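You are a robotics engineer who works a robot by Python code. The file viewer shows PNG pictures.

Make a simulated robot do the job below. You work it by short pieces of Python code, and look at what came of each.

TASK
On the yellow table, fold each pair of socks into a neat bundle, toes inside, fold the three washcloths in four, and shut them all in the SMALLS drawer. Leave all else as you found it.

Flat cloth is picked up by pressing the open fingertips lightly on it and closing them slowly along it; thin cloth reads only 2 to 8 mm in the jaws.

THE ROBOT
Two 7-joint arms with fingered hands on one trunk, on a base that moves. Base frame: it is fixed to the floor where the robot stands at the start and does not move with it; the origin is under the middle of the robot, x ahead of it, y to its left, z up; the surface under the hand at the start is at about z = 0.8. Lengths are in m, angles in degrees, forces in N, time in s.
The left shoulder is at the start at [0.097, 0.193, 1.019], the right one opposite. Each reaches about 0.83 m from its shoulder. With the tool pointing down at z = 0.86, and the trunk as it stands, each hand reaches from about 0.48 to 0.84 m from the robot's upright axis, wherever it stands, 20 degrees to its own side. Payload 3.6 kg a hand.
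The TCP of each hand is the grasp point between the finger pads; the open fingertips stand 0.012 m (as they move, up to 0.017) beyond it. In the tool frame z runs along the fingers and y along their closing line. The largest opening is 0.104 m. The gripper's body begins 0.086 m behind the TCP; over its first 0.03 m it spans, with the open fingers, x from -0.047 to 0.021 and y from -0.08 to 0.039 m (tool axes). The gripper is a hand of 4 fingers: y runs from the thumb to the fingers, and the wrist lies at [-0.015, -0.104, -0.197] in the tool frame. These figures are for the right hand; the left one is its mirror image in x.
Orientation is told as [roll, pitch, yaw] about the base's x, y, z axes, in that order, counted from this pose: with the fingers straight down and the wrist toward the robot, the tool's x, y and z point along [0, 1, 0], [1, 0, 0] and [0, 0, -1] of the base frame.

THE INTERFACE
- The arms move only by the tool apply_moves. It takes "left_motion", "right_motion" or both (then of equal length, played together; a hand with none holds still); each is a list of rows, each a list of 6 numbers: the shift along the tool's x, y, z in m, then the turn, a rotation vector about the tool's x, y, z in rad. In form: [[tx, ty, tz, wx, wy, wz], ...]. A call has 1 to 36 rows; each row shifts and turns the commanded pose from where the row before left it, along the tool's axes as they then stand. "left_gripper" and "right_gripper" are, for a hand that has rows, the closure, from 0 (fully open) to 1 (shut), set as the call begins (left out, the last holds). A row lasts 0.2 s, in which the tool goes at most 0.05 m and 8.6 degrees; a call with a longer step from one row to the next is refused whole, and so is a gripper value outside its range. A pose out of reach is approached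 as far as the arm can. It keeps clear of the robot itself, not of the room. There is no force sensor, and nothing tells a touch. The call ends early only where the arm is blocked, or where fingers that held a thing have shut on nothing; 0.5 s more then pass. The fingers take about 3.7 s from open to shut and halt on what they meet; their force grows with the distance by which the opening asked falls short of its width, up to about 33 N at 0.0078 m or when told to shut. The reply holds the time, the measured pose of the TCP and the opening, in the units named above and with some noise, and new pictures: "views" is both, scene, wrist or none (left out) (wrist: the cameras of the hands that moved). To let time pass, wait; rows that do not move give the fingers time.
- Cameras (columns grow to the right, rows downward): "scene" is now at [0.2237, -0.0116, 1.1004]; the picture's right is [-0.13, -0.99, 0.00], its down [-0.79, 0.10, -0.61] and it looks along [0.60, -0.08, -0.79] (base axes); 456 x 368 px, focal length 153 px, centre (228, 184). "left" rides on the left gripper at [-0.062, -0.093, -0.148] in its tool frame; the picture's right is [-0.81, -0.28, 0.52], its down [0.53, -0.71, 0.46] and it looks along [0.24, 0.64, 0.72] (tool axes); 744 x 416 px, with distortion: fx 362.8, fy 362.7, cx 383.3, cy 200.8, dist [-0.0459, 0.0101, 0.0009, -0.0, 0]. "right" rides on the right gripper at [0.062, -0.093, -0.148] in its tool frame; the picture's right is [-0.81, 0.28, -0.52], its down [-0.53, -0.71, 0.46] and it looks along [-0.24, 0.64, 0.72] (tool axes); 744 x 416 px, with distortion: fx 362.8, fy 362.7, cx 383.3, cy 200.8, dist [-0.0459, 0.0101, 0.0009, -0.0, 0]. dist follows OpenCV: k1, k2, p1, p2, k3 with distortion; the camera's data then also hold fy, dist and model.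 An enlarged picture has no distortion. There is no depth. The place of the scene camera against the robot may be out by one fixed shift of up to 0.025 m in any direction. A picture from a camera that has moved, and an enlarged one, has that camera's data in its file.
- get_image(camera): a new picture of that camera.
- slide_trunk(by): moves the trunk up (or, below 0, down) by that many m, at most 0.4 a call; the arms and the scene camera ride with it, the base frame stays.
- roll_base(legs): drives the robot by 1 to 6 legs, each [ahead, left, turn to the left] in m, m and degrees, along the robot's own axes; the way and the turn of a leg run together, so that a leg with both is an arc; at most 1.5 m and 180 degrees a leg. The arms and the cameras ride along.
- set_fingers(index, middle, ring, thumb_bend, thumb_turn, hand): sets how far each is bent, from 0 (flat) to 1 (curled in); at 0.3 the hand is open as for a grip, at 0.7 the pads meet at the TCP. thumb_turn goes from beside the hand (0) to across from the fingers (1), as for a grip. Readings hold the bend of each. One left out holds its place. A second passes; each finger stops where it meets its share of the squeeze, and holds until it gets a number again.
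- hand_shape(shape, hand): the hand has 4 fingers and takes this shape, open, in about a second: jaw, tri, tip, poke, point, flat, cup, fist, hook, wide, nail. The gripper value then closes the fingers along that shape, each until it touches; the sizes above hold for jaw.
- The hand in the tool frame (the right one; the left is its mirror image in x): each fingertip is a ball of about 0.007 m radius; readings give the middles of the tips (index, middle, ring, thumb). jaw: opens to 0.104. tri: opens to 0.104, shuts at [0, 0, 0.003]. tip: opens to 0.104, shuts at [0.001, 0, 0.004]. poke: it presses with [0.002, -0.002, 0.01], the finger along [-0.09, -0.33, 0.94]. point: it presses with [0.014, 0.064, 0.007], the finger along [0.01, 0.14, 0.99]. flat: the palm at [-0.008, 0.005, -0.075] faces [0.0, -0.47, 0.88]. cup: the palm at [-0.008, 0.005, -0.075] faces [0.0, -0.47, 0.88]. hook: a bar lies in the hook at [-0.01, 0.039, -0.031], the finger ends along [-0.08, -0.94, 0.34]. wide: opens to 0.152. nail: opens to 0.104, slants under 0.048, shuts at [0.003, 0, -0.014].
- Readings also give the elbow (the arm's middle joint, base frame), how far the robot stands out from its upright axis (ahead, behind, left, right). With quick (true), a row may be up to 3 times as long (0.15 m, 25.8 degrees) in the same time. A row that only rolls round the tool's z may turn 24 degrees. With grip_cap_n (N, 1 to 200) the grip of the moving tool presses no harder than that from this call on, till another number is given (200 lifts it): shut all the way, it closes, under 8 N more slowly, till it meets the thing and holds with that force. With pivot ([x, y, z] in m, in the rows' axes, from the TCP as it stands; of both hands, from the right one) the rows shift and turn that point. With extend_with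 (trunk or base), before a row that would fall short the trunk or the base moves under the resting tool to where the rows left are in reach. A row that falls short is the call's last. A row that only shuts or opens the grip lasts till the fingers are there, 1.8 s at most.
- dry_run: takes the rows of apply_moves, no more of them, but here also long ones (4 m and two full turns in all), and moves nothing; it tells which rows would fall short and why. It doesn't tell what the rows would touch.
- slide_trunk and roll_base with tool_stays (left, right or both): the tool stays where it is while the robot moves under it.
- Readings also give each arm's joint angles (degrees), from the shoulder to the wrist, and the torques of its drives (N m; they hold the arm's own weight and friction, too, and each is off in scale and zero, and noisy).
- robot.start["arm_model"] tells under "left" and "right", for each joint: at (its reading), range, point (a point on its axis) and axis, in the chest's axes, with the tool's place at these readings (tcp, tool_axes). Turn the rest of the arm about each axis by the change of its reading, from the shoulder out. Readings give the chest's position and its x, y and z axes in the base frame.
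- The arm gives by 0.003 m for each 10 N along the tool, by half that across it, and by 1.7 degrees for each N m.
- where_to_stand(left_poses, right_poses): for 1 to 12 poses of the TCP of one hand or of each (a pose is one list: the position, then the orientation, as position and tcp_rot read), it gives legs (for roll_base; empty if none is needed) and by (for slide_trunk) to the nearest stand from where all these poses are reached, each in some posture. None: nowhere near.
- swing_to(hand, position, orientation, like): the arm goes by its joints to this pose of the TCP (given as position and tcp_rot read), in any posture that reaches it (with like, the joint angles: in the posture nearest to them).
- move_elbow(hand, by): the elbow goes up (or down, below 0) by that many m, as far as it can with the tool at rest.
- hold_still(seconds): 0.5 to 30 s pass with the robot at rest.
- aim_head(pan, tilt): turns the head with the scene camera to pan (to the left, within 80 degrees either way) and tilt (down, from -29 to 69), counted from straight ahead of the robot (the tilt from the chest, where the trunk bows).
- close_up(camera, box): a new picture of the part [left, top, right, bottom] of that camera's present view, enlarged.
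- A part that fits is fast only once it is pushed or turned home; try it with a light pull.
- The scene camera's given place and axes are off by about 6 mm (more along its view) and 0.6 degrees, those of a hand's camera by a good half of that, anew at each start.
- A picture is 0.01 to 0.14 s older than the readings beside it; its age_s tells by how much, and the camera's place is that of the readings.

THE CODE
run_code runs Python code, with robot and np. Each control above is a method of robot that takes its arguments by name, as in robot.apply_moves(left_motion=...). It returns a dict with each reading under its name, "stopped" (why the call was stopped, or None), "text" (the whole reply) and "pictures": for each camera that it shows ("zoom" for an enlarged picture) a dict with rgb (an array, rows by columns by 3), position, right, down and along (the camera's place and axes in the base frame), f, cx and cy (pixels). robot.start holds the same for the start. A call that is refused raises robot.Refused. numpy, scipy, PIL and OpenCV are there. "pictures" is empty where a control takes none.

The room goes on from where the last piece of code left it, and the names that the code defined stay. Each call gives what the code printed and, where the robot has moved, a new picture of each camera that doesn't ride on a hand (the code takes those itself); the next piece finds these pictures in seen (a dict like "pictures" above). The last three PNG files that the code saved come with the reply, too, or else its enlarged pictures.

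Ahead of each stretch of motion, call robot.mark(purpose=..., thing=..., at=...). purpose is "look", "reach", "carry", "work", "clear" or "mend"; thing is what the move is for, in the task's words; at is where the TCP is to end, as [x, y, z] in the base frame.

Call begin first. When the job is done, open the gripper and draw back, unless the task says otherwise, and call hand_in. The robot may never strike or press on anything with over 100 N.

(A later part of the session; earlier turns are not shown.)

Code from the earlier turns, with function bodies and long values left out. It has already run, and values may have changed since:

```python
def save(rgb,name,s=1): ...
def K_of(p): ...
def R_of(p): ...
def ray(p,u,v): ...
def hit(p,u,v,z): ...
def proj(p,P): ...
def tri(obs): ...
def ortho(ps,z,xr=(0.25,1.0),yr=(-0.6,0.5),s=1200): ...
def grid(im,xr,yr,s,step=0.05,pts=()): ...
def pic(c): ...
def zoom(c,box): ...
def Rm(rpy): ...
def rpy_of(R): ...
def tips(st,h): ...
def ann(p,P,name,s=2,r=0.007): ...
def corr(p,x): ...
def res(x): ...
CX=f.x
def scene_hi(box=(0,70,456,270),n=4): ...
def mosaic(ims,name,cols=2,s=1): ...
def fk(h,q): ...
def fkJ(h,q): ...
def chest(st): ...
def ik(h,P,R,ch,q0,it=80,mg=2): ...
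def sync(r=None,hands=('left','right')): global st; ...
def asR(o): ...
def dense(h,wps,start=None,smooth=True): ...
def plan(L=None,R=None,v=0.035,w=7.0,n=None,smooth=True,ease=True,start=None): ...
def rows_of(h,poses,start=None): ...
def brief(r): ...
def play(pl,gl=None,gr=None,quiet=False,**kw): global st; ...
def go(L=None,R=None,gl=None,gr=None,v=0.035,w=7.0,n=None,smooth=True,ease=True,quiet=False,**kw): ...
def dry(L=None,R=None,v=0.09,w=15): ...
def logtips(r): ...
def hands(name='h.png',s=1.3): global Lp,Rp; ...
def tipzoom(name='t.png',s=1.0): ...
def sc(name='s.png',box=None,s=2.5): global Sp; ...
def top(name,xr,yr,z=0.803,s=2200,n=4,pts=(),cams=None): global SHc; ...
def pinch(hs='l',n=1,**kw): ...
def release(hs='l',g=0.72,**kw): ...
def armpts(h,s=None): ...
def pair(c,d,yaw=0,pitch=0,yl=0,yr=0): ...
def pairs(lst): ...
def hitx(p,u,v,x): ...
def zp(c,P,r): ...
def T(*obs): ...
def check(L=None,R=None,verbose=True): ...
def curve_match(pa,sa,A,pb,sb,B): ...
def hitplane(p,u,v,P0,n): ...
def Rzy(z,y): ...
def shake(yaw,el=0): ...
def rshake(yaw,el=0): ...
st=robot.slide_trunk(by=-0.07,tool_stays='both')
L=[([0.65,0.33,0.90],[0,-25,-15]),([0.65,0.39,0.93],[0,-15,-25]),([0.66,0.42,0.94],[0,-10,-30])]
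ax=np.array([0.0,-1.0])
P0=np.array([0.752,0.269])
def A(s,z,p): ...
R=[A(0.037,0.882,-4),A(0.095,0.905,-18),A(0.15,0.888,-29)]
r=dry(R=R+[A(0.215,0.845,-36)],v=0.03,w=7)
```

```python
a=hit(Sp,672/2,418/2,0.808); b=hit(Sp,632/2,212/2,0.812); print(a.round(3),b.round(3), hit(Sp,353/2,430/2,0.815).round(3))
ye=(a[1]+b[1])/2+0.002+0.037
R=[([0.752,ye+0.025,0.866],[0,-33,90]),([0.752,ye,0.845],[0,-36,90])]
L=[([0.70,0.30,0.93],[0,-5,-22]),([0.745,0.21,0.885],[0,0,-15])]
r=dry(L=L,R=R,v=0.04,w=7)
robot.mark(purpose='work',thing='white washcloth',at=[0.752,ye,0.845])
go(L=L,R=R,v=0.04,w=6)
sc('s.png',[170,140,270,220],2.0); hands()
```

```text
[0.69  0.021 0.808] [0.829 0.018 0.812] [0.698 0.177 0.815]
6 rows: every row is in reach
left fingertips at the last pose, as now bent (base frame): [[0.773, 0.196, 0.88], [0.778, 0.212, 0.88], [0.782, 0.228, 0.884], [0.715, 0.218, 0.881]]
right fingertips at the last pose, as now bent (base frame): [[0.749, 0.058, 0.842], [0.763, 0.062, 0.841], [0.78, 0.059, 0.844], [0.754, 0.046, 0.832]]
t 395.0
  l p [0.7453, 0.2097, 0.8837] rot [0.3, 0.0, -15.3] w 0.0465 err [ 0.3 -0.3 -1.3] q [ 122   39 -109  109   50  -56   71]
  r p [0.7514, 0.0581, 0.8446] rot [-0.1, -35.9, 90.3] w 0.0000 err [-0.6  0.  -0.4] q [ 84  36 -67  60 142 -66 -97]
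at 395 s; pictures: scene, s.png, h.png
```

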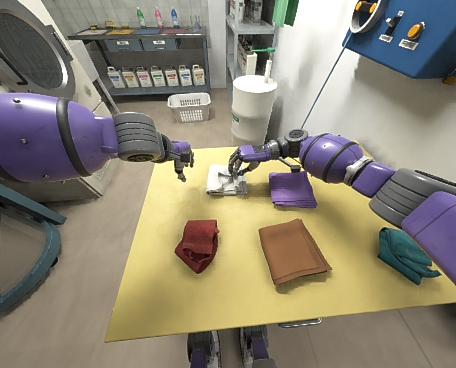

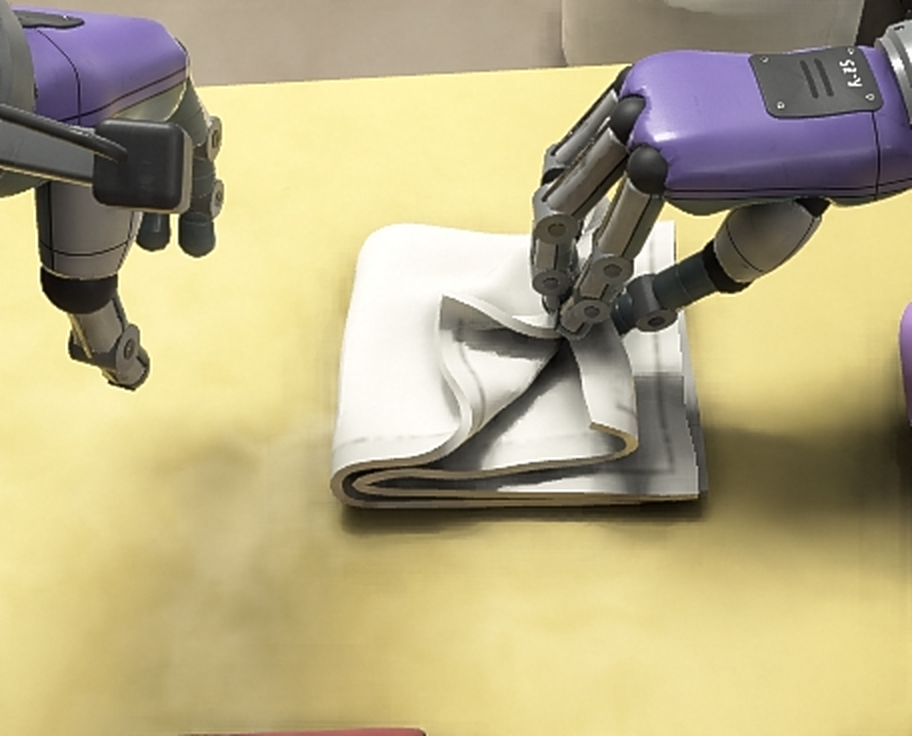

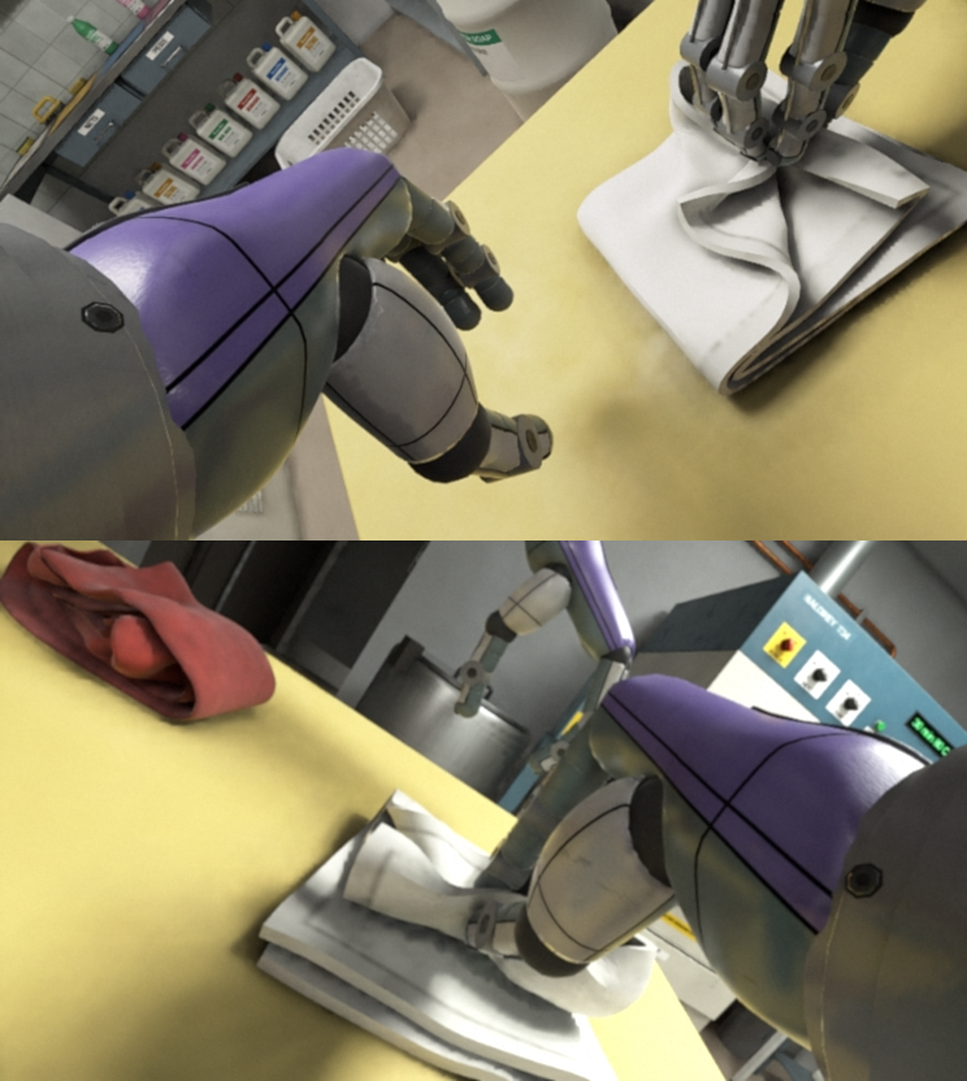

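```python
f1=hit(Sp,333/2,470/2,0.815); f2=hit(Sp,358/2,250/2,0.815); print(f1.round(3),f2.round(3),'tip',T((Sp,2,443,296),(Lp,1.3,680,203)))
yp=(f1[1]+f2[1])/2-0.018
robot.mark(purpose='work',thing='white washcloth',at=[0.755,yp,0.826])
go(L=[([0.754,yp+0.012,0.858],[0,0,-6]),([0.755,yp,0.826],[0,0,-3])],v=0.02,quiet=True)
robot.mark(purpose='clear',thing='white washcloth',at=[0.735,-0.03,0.88])
release('r',0.6,quiet=True)
R=[([0.748,ye-0.03,0.851],[0,-36,90]),([0.735,ye-0.08,0.88],[0,-26,86])]
go(R=R,v=0.02)
sc('s.png',[170,140,270,220],2.0); hands()
```

```text
[0.706 0.156 0.815] [0.818 0.141 0.815] tip (array([0.768, 0.108, 0.837]), array([0.4, 0.4]))
   l w 0.0463 tips y [ 0.0299  0.0309  0.0313 -0.032 ] z [ 0.0044  0.0034 -0.0002  0.0034] bend [0.52, 0.52, 0.52, 0.51, 1.0]
   r w 0.0431 tips y [ 0.0277  0.0284  0.0275 -0.0284] z [ 0.0026  0.0048 -0.0004  0.0024] bend [0.54, 0.54, 0.54, 0.54, 1.0]
t 400.1
  l p [0.7554, 0.1303, 0.8262] rot [0.2, -0.1, -2.9] w 0.0465 err [ 0.4 -0.4  0.2] q [ 112   21 -108   96   42  -66   90]
  r p [0.735, -0.0222, 0.8798] rot [0.1, -25.9, 86.2] w 0.0433 err [-0.  -0.3 -0.2] q [ 87  50 -68  75 135 -64 -85]
at 400 s; pictures: scene, s.png, h.png
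```

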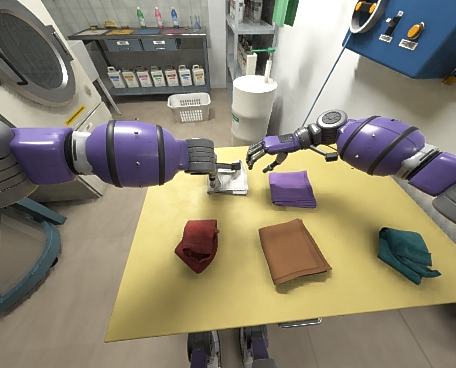

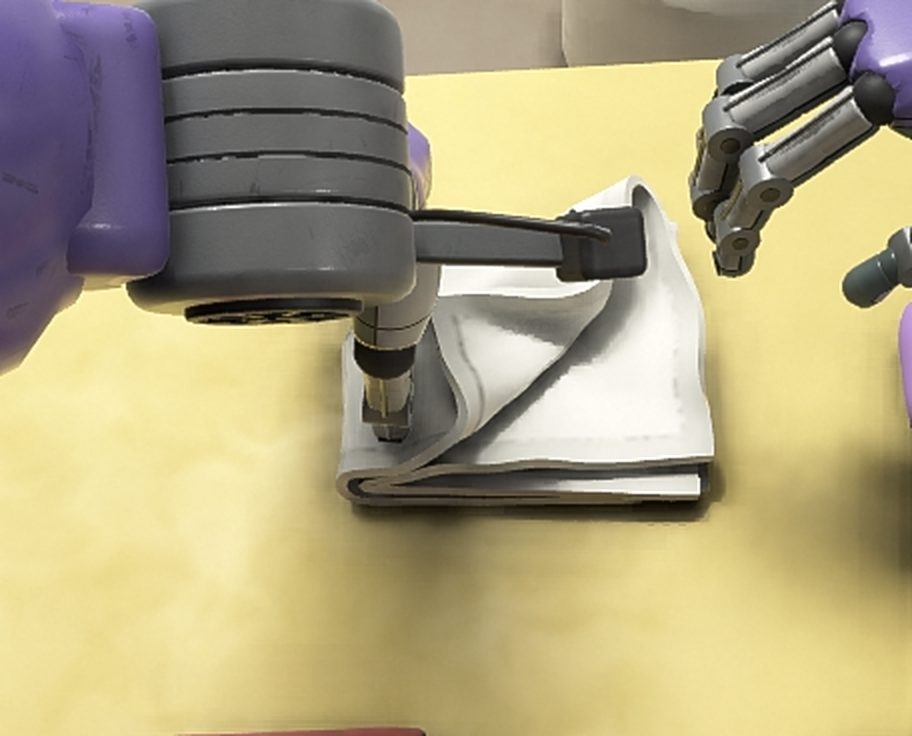

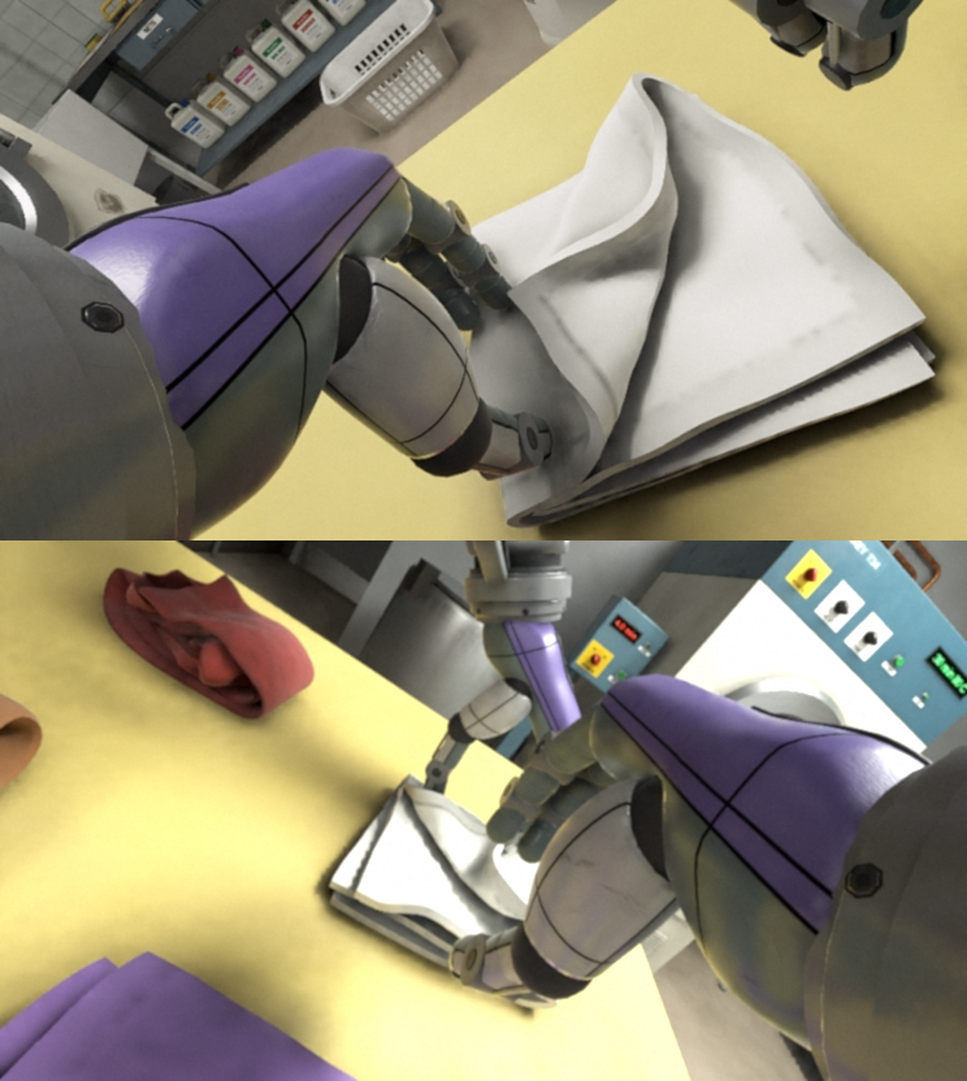

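```python
robot.mark(purpose='mend',thing='white washcloth',at=[0.728,0.055,0.84])
L=[[0.755,0.13,0.835],[0.745,0.10,0.837],[0.728,0.058,0.84]]
R=[[0.735,-0.03,0.885],[0.73,-0.06,0.895],([0.72,-0.09,0.905],[0,-20,80])]
r=dry(L=L,R=R,v=0.03,w=7)
go(L=L,R=R,v=0.012)
sc('s.png',[170,140,270,220],2.0); hands()
```

```text
4 rows: every row is in reach
left fingertips at the last pose, as now bent (base frame): [[0.759, 0.05, 0.835], [0.758, 0.067, 0.835], [0.76, 0.083, 0.839], [0.697, 0.059, 0.836]]
right fingertips at the last pose, as now bent (base frame): [[0.719, -0.062, 0.911], [0.736, -0.064, 0.91], [0.752, -0.068, 0.914], [0.716, -0.115, 0.892]]
t 402.3
  l p [0.7277, 0.0575, 0.8381] rot [0.2, 0.2, -2.9] w 0.0467 err [-0.3 -0.5 -1.9] q [ 113   10 -106   94   44  -73   95]
  r p [0.7203, -0.0901, 0.904] rot [-0.1, -20.0, 80.2] w 0.0433 err [ 0.3 -0.1 -1. ] q [ 88  61 -66  83 132 -63 -78]
at 402 s; pictures: scene, s.png, h.png
```

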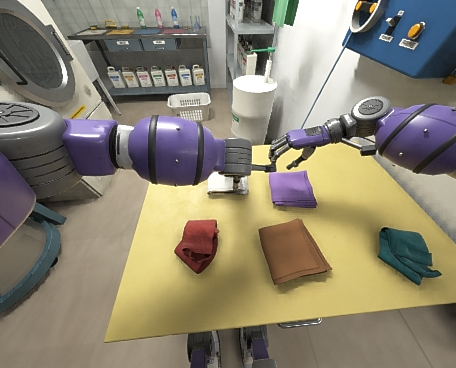

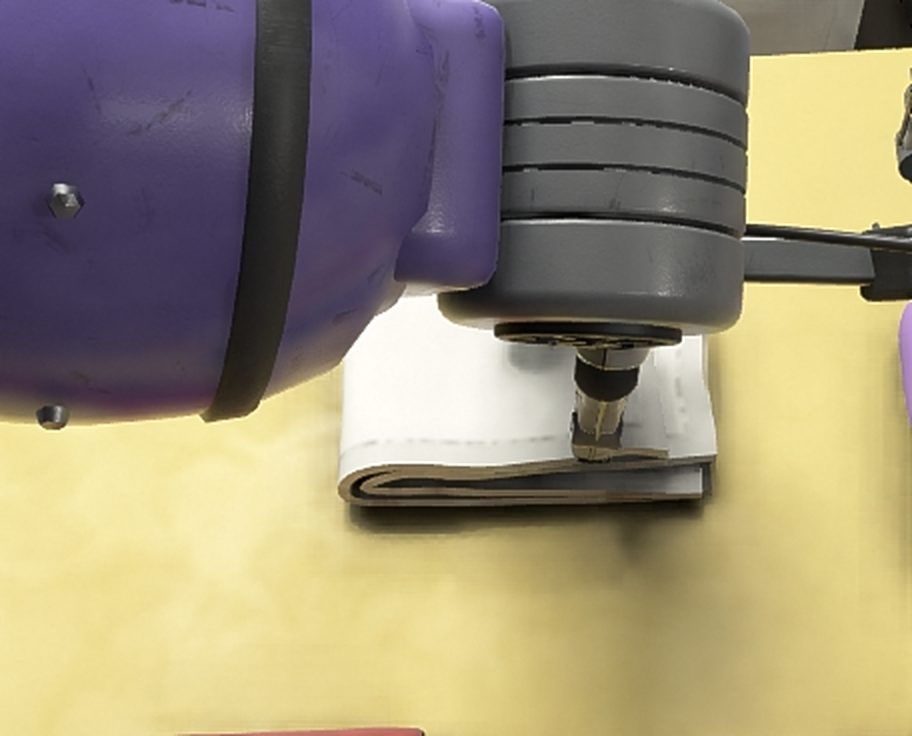

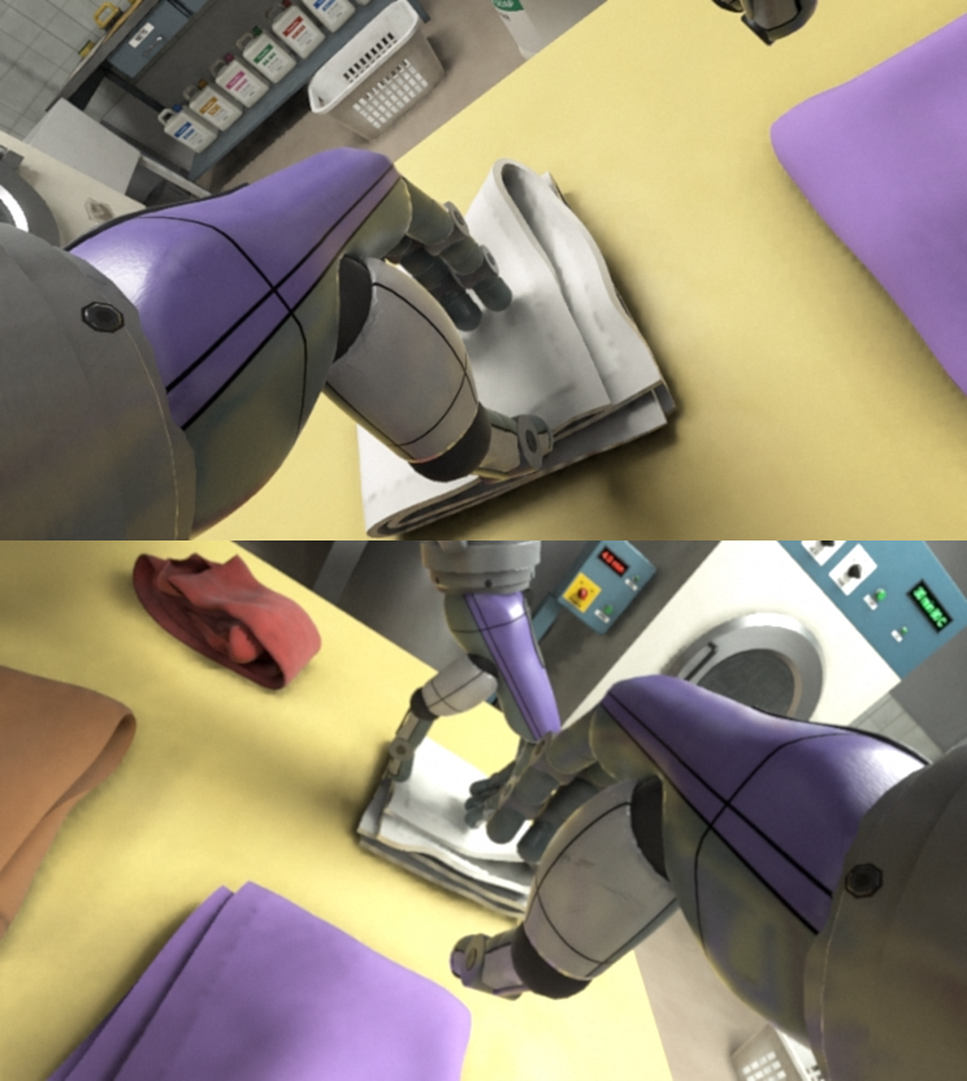

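```python
print({k:st[k] for k in st if k not in('text','pictures') and 'left' not in k and 'right' not in k})
p0=robot.start['pictures']['scene']; print(p0['position'])
save(p0['rgb'],'p0.png',2.5)
Hs=corr(zoom('scene',[265,300,335,345]),CX); save(Hs['rgb'],'s.png',1.6)
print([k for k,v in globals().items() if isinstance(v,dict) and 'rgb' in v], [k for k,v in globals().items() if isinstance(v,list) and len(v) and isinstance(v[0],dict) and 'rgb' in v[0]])
```

```text
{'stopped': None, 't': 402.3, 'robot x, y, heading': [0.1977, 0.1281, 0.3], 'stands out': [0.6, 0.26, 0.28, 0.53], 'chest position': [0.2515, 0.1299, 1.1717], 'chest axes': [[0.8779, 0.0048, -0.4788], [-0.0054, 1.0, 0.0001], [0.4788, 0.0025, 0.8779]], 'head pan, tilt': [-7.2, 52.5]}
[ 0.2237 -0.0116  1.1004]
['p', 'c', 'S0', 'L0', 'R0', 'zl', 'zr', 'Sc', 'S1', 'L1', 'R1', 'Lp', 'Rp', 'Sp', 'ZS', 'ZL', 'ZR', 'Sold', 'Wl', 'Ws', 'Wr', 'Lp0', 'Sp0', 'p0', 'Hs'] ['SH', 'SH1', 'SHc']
at 402 s; pictures: p0.png, s.png
```

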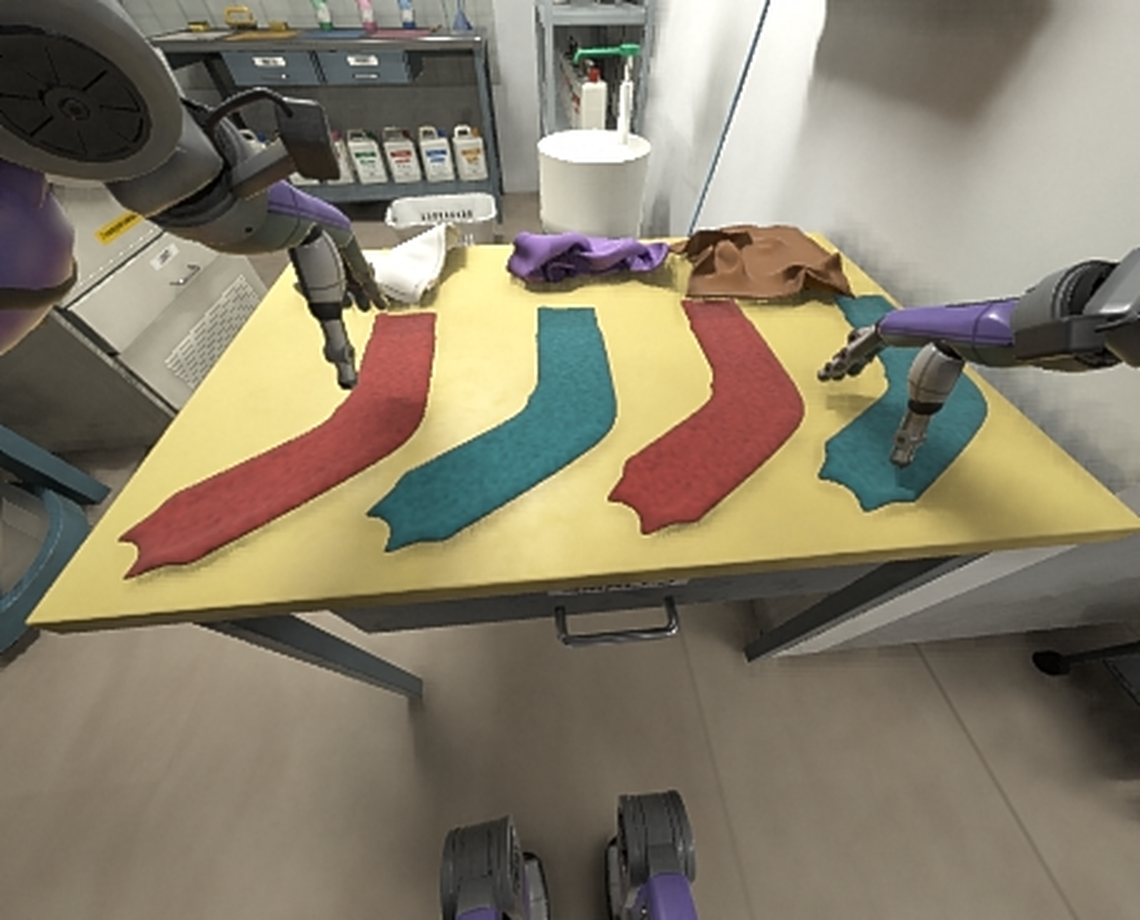

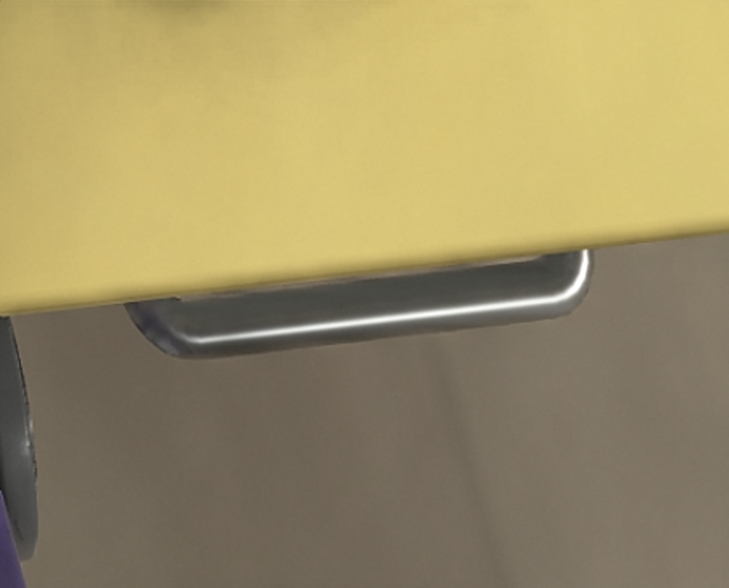

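```python
P0c=corr(p0,CX)
print(P0c['position'],Hs['position'])
print('barL',T((P0c,2.5,567,641),(Hs,1.6,182,335)),'barR',T((P0c,2.5,673,632),(Hs,1.6,572,291)))
for x in (0.345,0.355,0.365):
    print(x,'postL',hitx(P0c,560/2.5,610/2.5,x+0.002).round(3),'postR',hitx(P0c,668/2.5,601/2.5,x-0.002).round(3),'botL',hitx(P0c,370/2.5,632/2.5,x+0.01).round(3),'botR',hitx(P0c,830/2.5,592/2.5,x-0.008).round(3))
print('edge',hit(P0c,30/2.5,622/2.5,0.799).round(3),hit(P0c,600/2.5,574/2.5,0.799).round(3),hit(P0c,1135/2.5,529/2.5,0.799).round(3),'under',hitx(P0c,600/2.5,586/2.5,0.347).round(3))
top('top.png',(0.28,0.9),(-0.55,0.40),z=0.81,s=1150)
```

```text
[ 0.24230333 -0.0136197   1.10614962] [0.40520333 0.1169803  1.25374962]
barL (array([ 0.324, -0.021,  0.691]), array([0.2, 0.2])) barR (array([ 0.319, -0.129,  0.685]), array([0.8, 0.8]))
0.345 postL [ 0.347 -0.016  0.718] postR [ 0.343 -0.125  0.714] botL [0.355 0.173 0.699] botR [ 0.337 -0.309  0.687]
0.355 postL [ 0.357 -0.017  0.681] postR [ 0.353 -0.136  0.675] botL [0.365 0.19  0.663] botR [ 0.347 -0.34   0.643]
0.365 postL [ 0.367 -0.017  0.644] postR [ 0.363 -0.147  0.636] botL [0.375 0.206 0.627] botR [ 0.357 -0.372  0.599]
edge [0.368 0.386 0.799] [ 0.349 -0.052  0.799] [ 0.329 -0.525  0.799] under [ 0.347 -0.053  0.776]
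at 402 s; pictures: top.png
```

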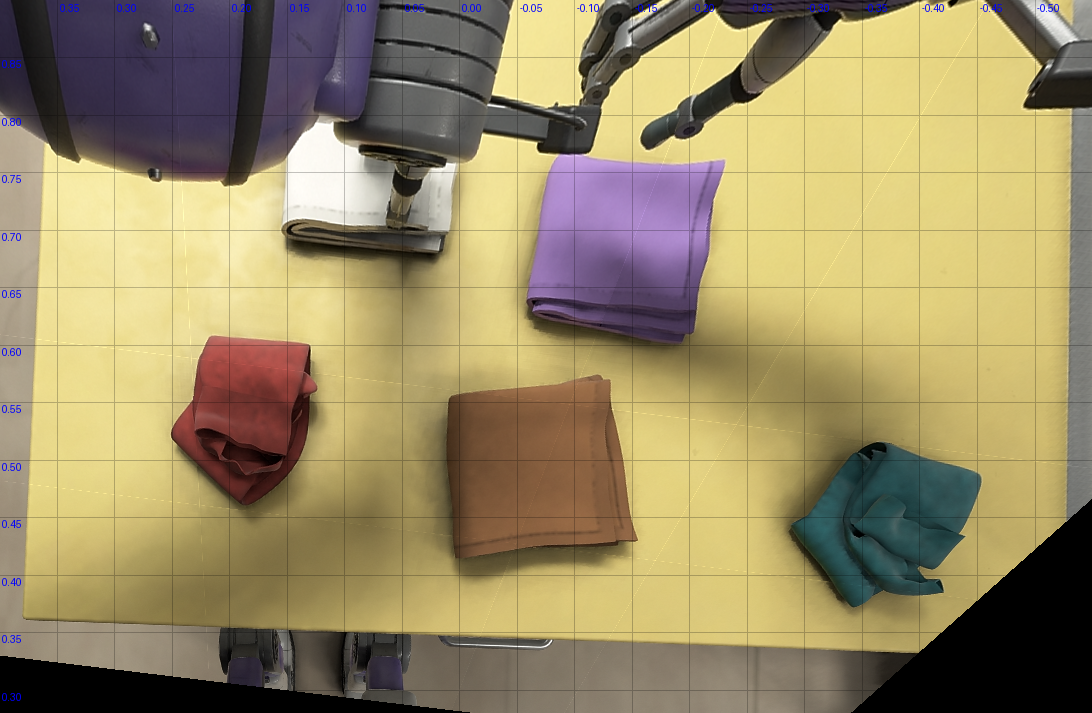

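```python
robot.mark(purpose='clear',thing='white washcloth',at=[0.71,0.02,0.885])
go(L=[[0.728,0.056,0.865],[0.70,0.0,0.885]],R=[[0.73,-0.10,0.905],([0.76,-0.12,0.90],[0,-5,65])],v=0.025,gr=0.55,quiet=True)
print(st['right_elbow'],st['stands out'])
robot.mark(purpose='reach',thing='brown washcloth',at=[0.53,-0.05,0.885])
st=robot.roll_base(legs=[[-0.17,-0.05,0]]); sync(st); brief(st); print(st['robot x, y, heading'],st['stands out'],st['right_elbow'],st['left_elbow'])
sc('s.png',None,2.2)
top('top.png',(0.28,0.9),(-0.5,0.40),z=0.815,s=1200)
```

```text
[0.447, -0.316, 1.108] [0.62, 0.26, 0.26, 0.51]
t 405.6
  l p [0.5301, -0.0528, 0.8838] rot [0.2, 0.1, -2.9] w 0.0467 err [0. 0. 0.] q [ 116    1 -102   93   49  -80   97]
  r p [0.5908, -0.1718, 0.8996] rot [0.2, -5.1, 65.3] w 0.0466 err [0. 0. 0.] q [ 99  59 -75  82 114 -58 -54]
[0.0282, 0.077, 0.2] [0.62, 0.26, 0.26, 0.51] [0.277, -0.368, 1.108] [0.411, 0.249, 1.143]
at 406 s; pictures: scene, s.png, top.png
```

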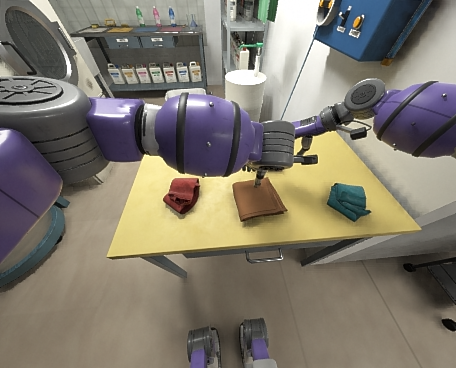

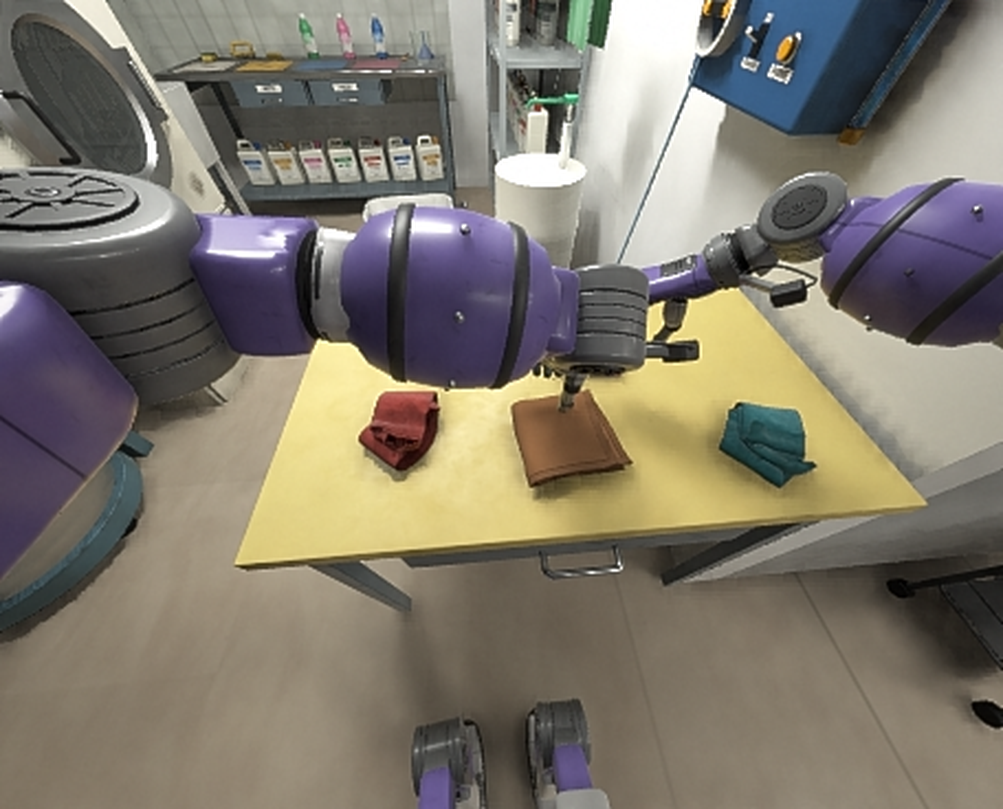

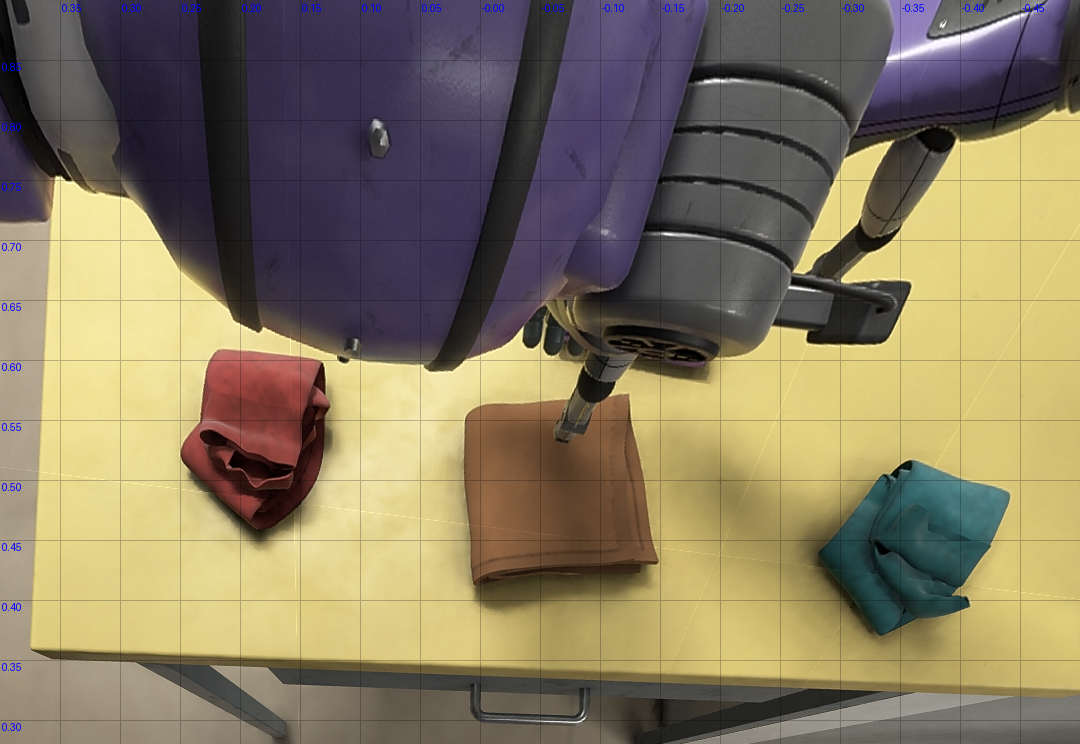

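```python
L1=[([0.512,-0.068,0.85],[0,0,0]),([0.51,-0.07,0.8255],[0,0,0])]
L2=[([0.388,0.055,0.8255],[0,0,-8])]
R1=[([0.64,-0.155,0.885],[0,-2,65]),([0.675,-0.14,0.865],[0,0,65])]
r=dry(L=L1+L2,R=R1+[R1[-1]],v=0.04,w=8)
r=dry(R=R1+[([0.685,-0.135,0.8255],[0,0,65]),([0.38,-0.21,0.8255],[0,0,70])],v=0.04,w=8); check(R=R1+[([0.685,-0.135,0.8255],[0,0,65]),([0.38,-0.21,0.8255],[0,0,70])])
r=dry(L=L1+L2+[([0.39,0.055,0.87],[0,0,-8]),([0.755,0.08,0.87],[0,0,-3]),([0.755,0.08,0.8255],[0,0,-3])],v=0.06,w=8)
```

```text
7 rows: every row is in reach
left fingertips at the last pose, as now bent (base frame): [[0.418, 0.045, 0.821], [0.42, 0.062, 0.821], [0.423, 0.078, 0.825], [0.358, 0.059, 0.822]]
right fingertips at the last pose, as now bent (base frame): [[0.682, -0.11, 0.862], [0.698, -0.117, 0.861], [0.713, -0.124, 0.865], [0.662, -0.168, 0.862]]
12 rows: every row is in reach
right fingertips at the last pose, as now bent (base frame): [[0.385, -0.179, 0.823], [0.401, -0.185, 0.822], [0.417, -0.191, 0.826], [0.37, -0.239, 0.823]]
right clear: wall 0.133 box 0.194 table 0.153 ikerr 0.0003 q [ 83  91 -83 119 111 -40 -60] elbow [ 0.12 -0.43  1.15]
12 rows: every row is in reach
left fingertips at the last pose, as now bent (base frame): [[0.786, 0.073, 0.821], [0.786, 0.09, 0.821], [0.788, 0.106, 0.825], [0.724, 0.082, 0.822]]
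at 406 s; pictures: scene
```

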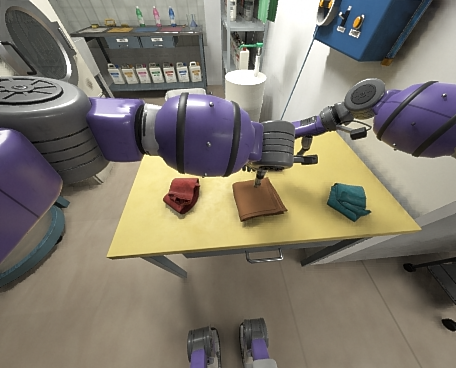

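```python
robot.mark(purpose='reach',thing='brown washcloth',at=[0.51,-0.07,0.8255])
go(L=L1,R=R1,v=0.018,gl=0.68,gr=0.62,quiet=True)
robot.mark(purpose='carry',thing='brown washcloth',at=[0.388,0.055,0.8255])
go(L=L2,v=0.02)
top('top.png',(0.25,0.9),(-0.45,0.35),z=0.82,s=1300); hands()
```

```text
t 410.6
  l p [0.3888, 0.0541, 0.8267] rot [-0.4, 0.0, -7.8] w 0.0316 err [ 0.8 -0.9  1.2] q [ 103   20 -108  132   28  -95  108]
  r p [0.6754, -0.1398, 0.8655] rot [0.2, -0.2, 65.0] w 0.0392 err [0.4 0.2 0.5] q [103  37 -76  50 110 -64 -61]
at 411 s; pictures: scene, top.png, h.png
```

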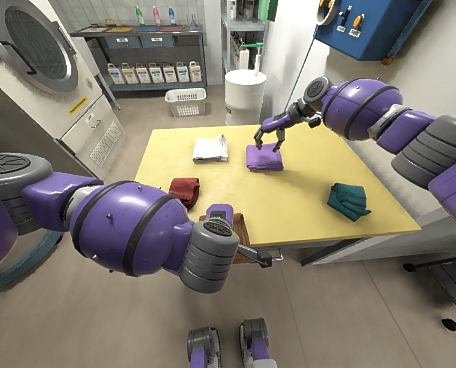

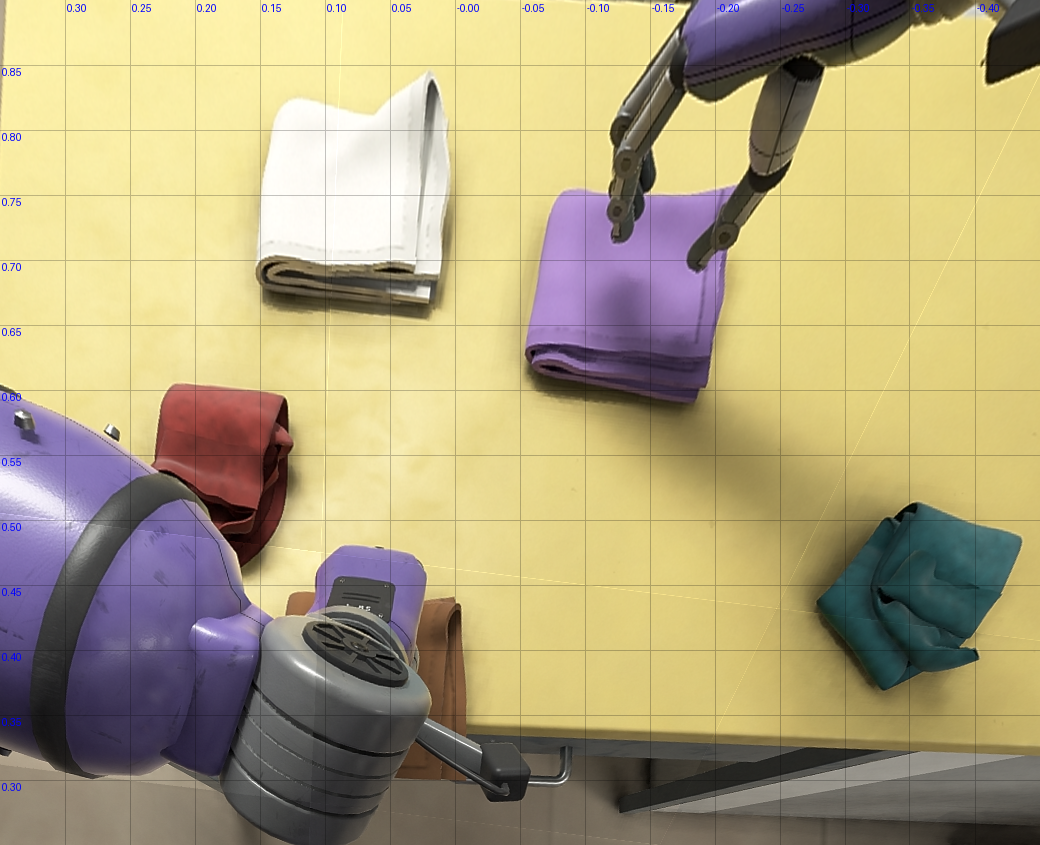

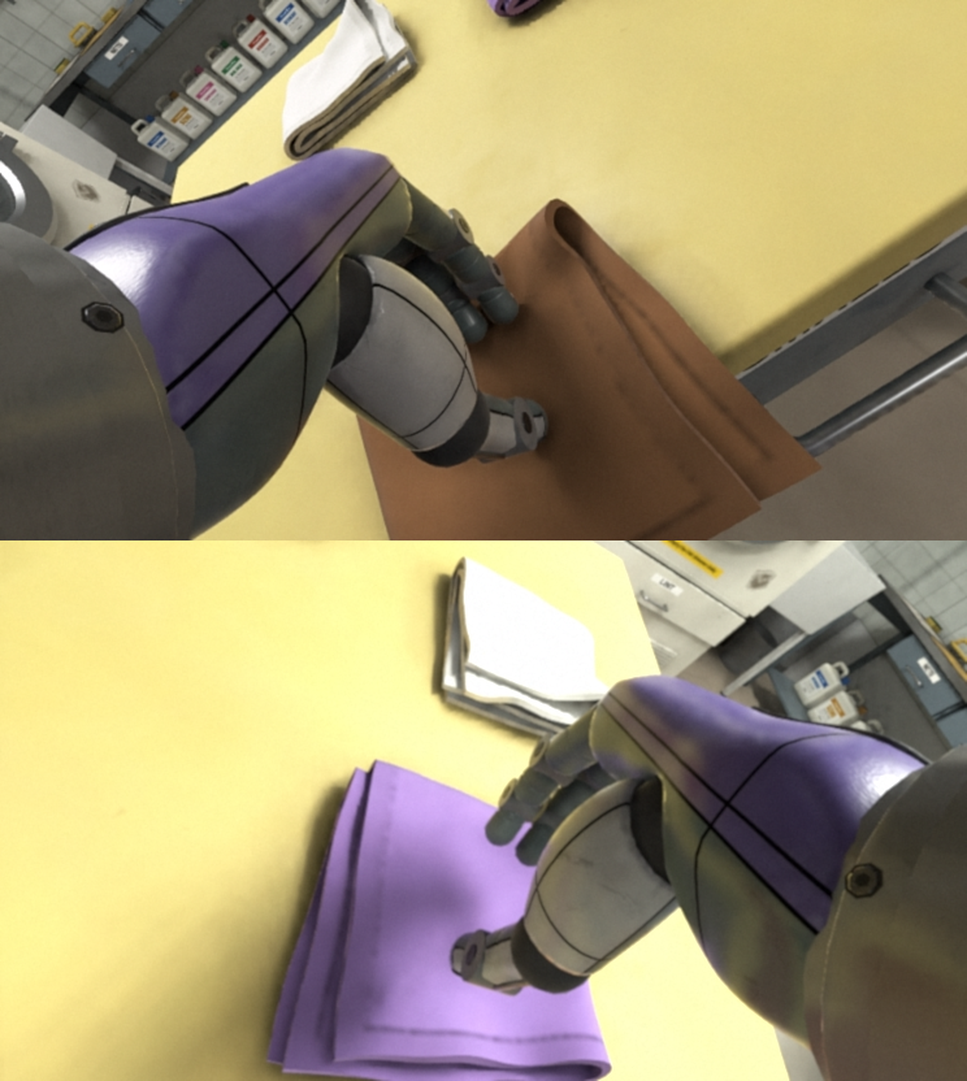

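```python
robot.mark(purpose='reach',thing='white washcloth',at=[0.755,0.068,0.8255])
go(L=[[0.39,0.055,0.862]],v=0.02,quiet=True)
L=[([0.45,0.06,0.885],[0,0,-7]),([0.72,0.068,0.88],[0,0,-3]),([0.755,0.068,0.85],[0,0,-3])]
go(L=L,v=0.045,gl=0.58,quiet=True)
go(L=[[0.755,0.068,0.8255]],R=[[0.692,-0.135,0.8255]],v=0.016,quiet=True)
robot.mark(purpose='carry',thing='white and purple washcloths',at=[0.535,0.025,0.8255])
L=[([0.69,0.028,0.8255],[0,0,-3]),([0.535,0.025,0.8255],[0,0,-3])]
R=[([0.58,-0.175,0.8255],[0,0,68]),([0.373,-0.193,0.8255],[0,0,71])]
check(L=L,R=R)
go(L=L,R=R,v=0.026)
top('top.png',(0.25,0.75),(-0.45,0.35),z=0.82,s=1300); hands()
```

```text
left clear: wall 0.540 box 0.457 table 0.153 ikerr 0.0001 q [ 104   15 -100  101   36  -79   92] elbow [0.4  0.33 1.08]
right clear: wall 0.134 box 0.198 table 0.153 ikerr 0.0001 q [ 80  90 -80 122 107 -39 -56] elbow [ 0.13 -0.43  1.15]
t 419.0
  l p [0.5356, 0.0247, 0.8266] rot [0.0, 0.0, -3.1] w 0.0436 err [ 0.6 -0.3  1.1] q [ 106   15 -101  101   37  -78   93]
  r p [0.3738, -0.1924, 0.8262] rot [0.0, 0.1, 70.8] w 0.0315 err [0.8 0.6 0.7] q [ 82  90 -82 122 106 -39 -56]
at 420 s; pictures: scene, top.png, h.png
```

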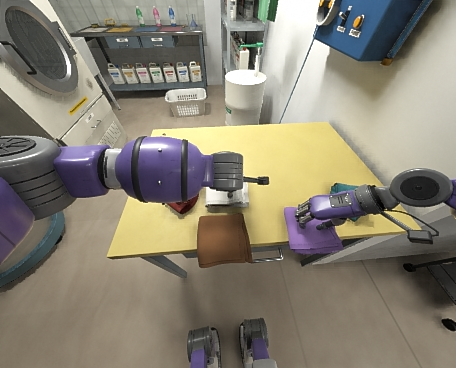

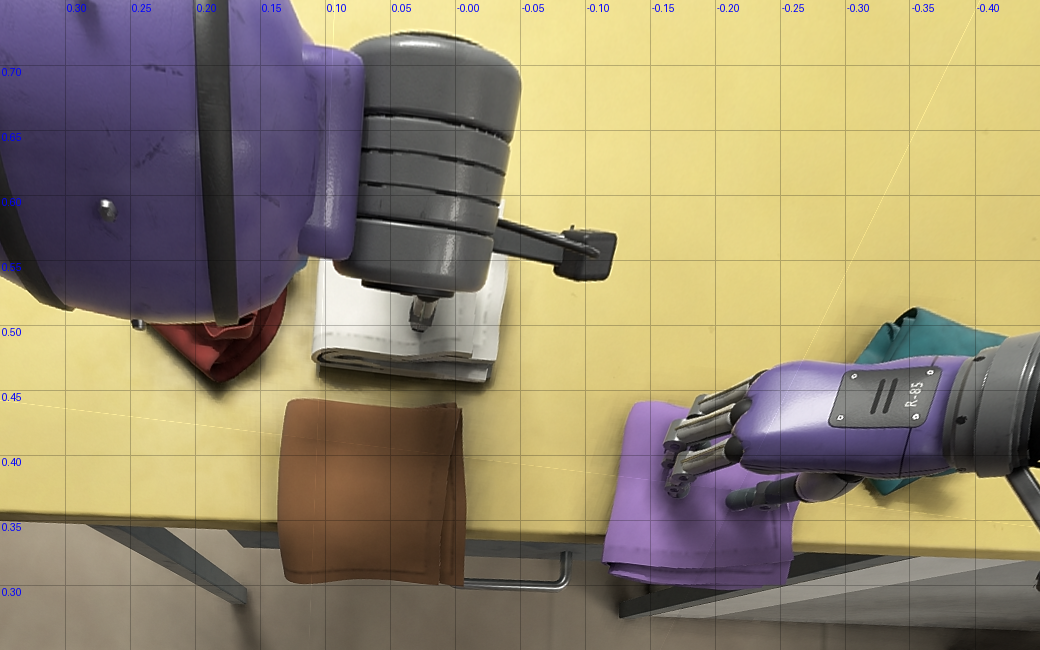

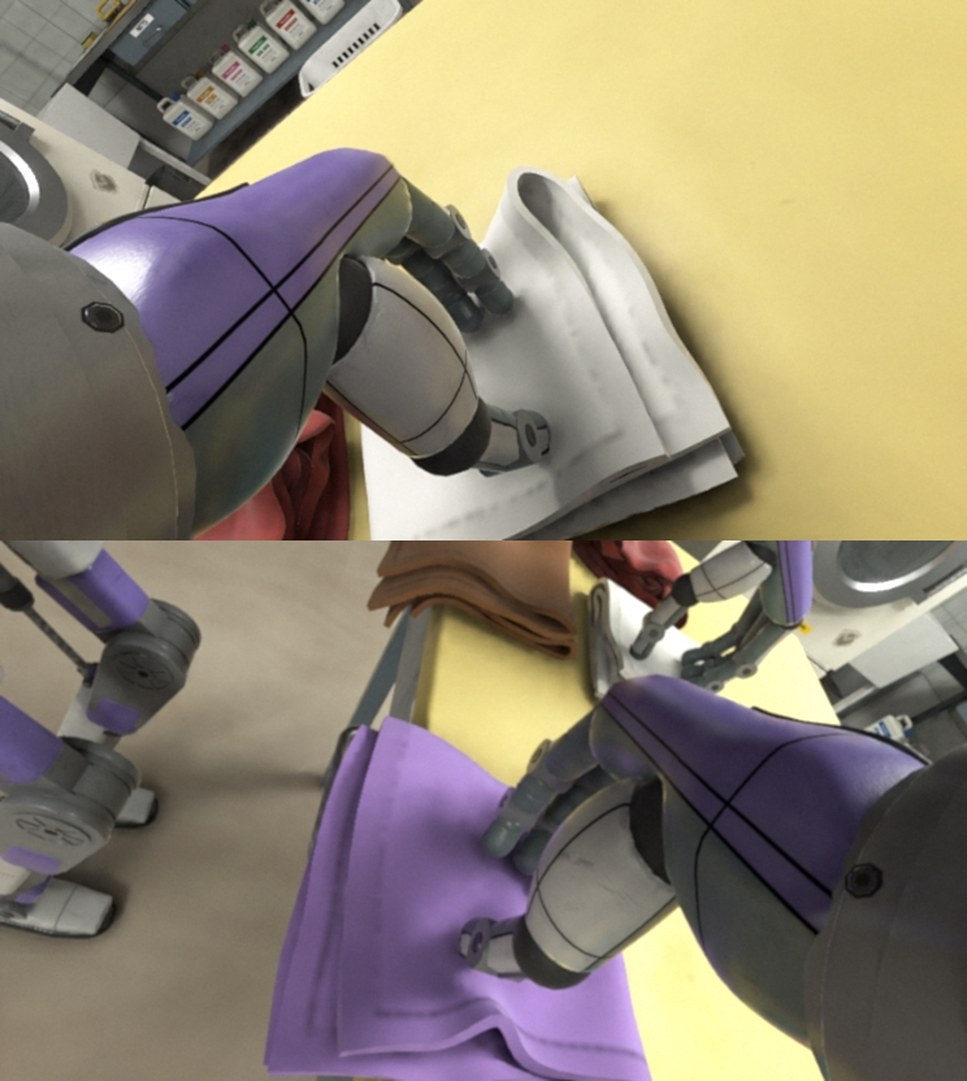

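```python
robot.mark(purpose='clear',thing='white and purple washcloths',at=[0.375,-0.195,0.875])
go(L=[[0.535,0.025,0.86],[0.53,0.08,0.90]],R=[[0.374,-0.193,0.855],([0.39,-0.20,0.89],[0,-3,60])],v=0.022,quiet=True)
top('top.png',(0.25,0.75),(-0.45,0.35),z=0.82,s=1300)
Rposes=[[0.326,-0.068,0.689,0,-58,-2],[0.19,-0.062,0.689,0,-58,-2],[0.05,-0.056,0.689,0,-58,-2],[0.325,-0.195,0.812,0,-50,0],[0.21,0.07,0.74,0,-25,0],[0.21,-0.23,0.70,0,-25,0],[0.44,-0.36,0.825,0,0,20]]
Lposes=[[0.33,0.06,0.812,0,-50,0],[0.21,0.07,0.70,0,-25,0],[0.53,0.03,0.825,0,0,0],[0.53,0.19,0.825,0,0,0],[0.21,-0.08,0.70,0,-25,0]]
r=robot.where_to_stand(left_poses=Lposes,right_poses=Rposes); print(r['text'])
r=robot.where_to_stand(right_poses=Rposes[:3]); print(r['text'])
r=robot.where_to_stand(left_poses=Lposes,right_poses=Rposes[3:]); print(r['text'])
```

```text
legs: [[-0.15, -0.075, 0.0], [0.0, 0.0, -15.0]]
by: -0.1
legs: [[-0.15, 0.075, 0.0]]
by: 0.0
legs: [[-0.075, 0.0, 0.0]]
by: 0.0
at 421 s; pictures: scene, top.png
```

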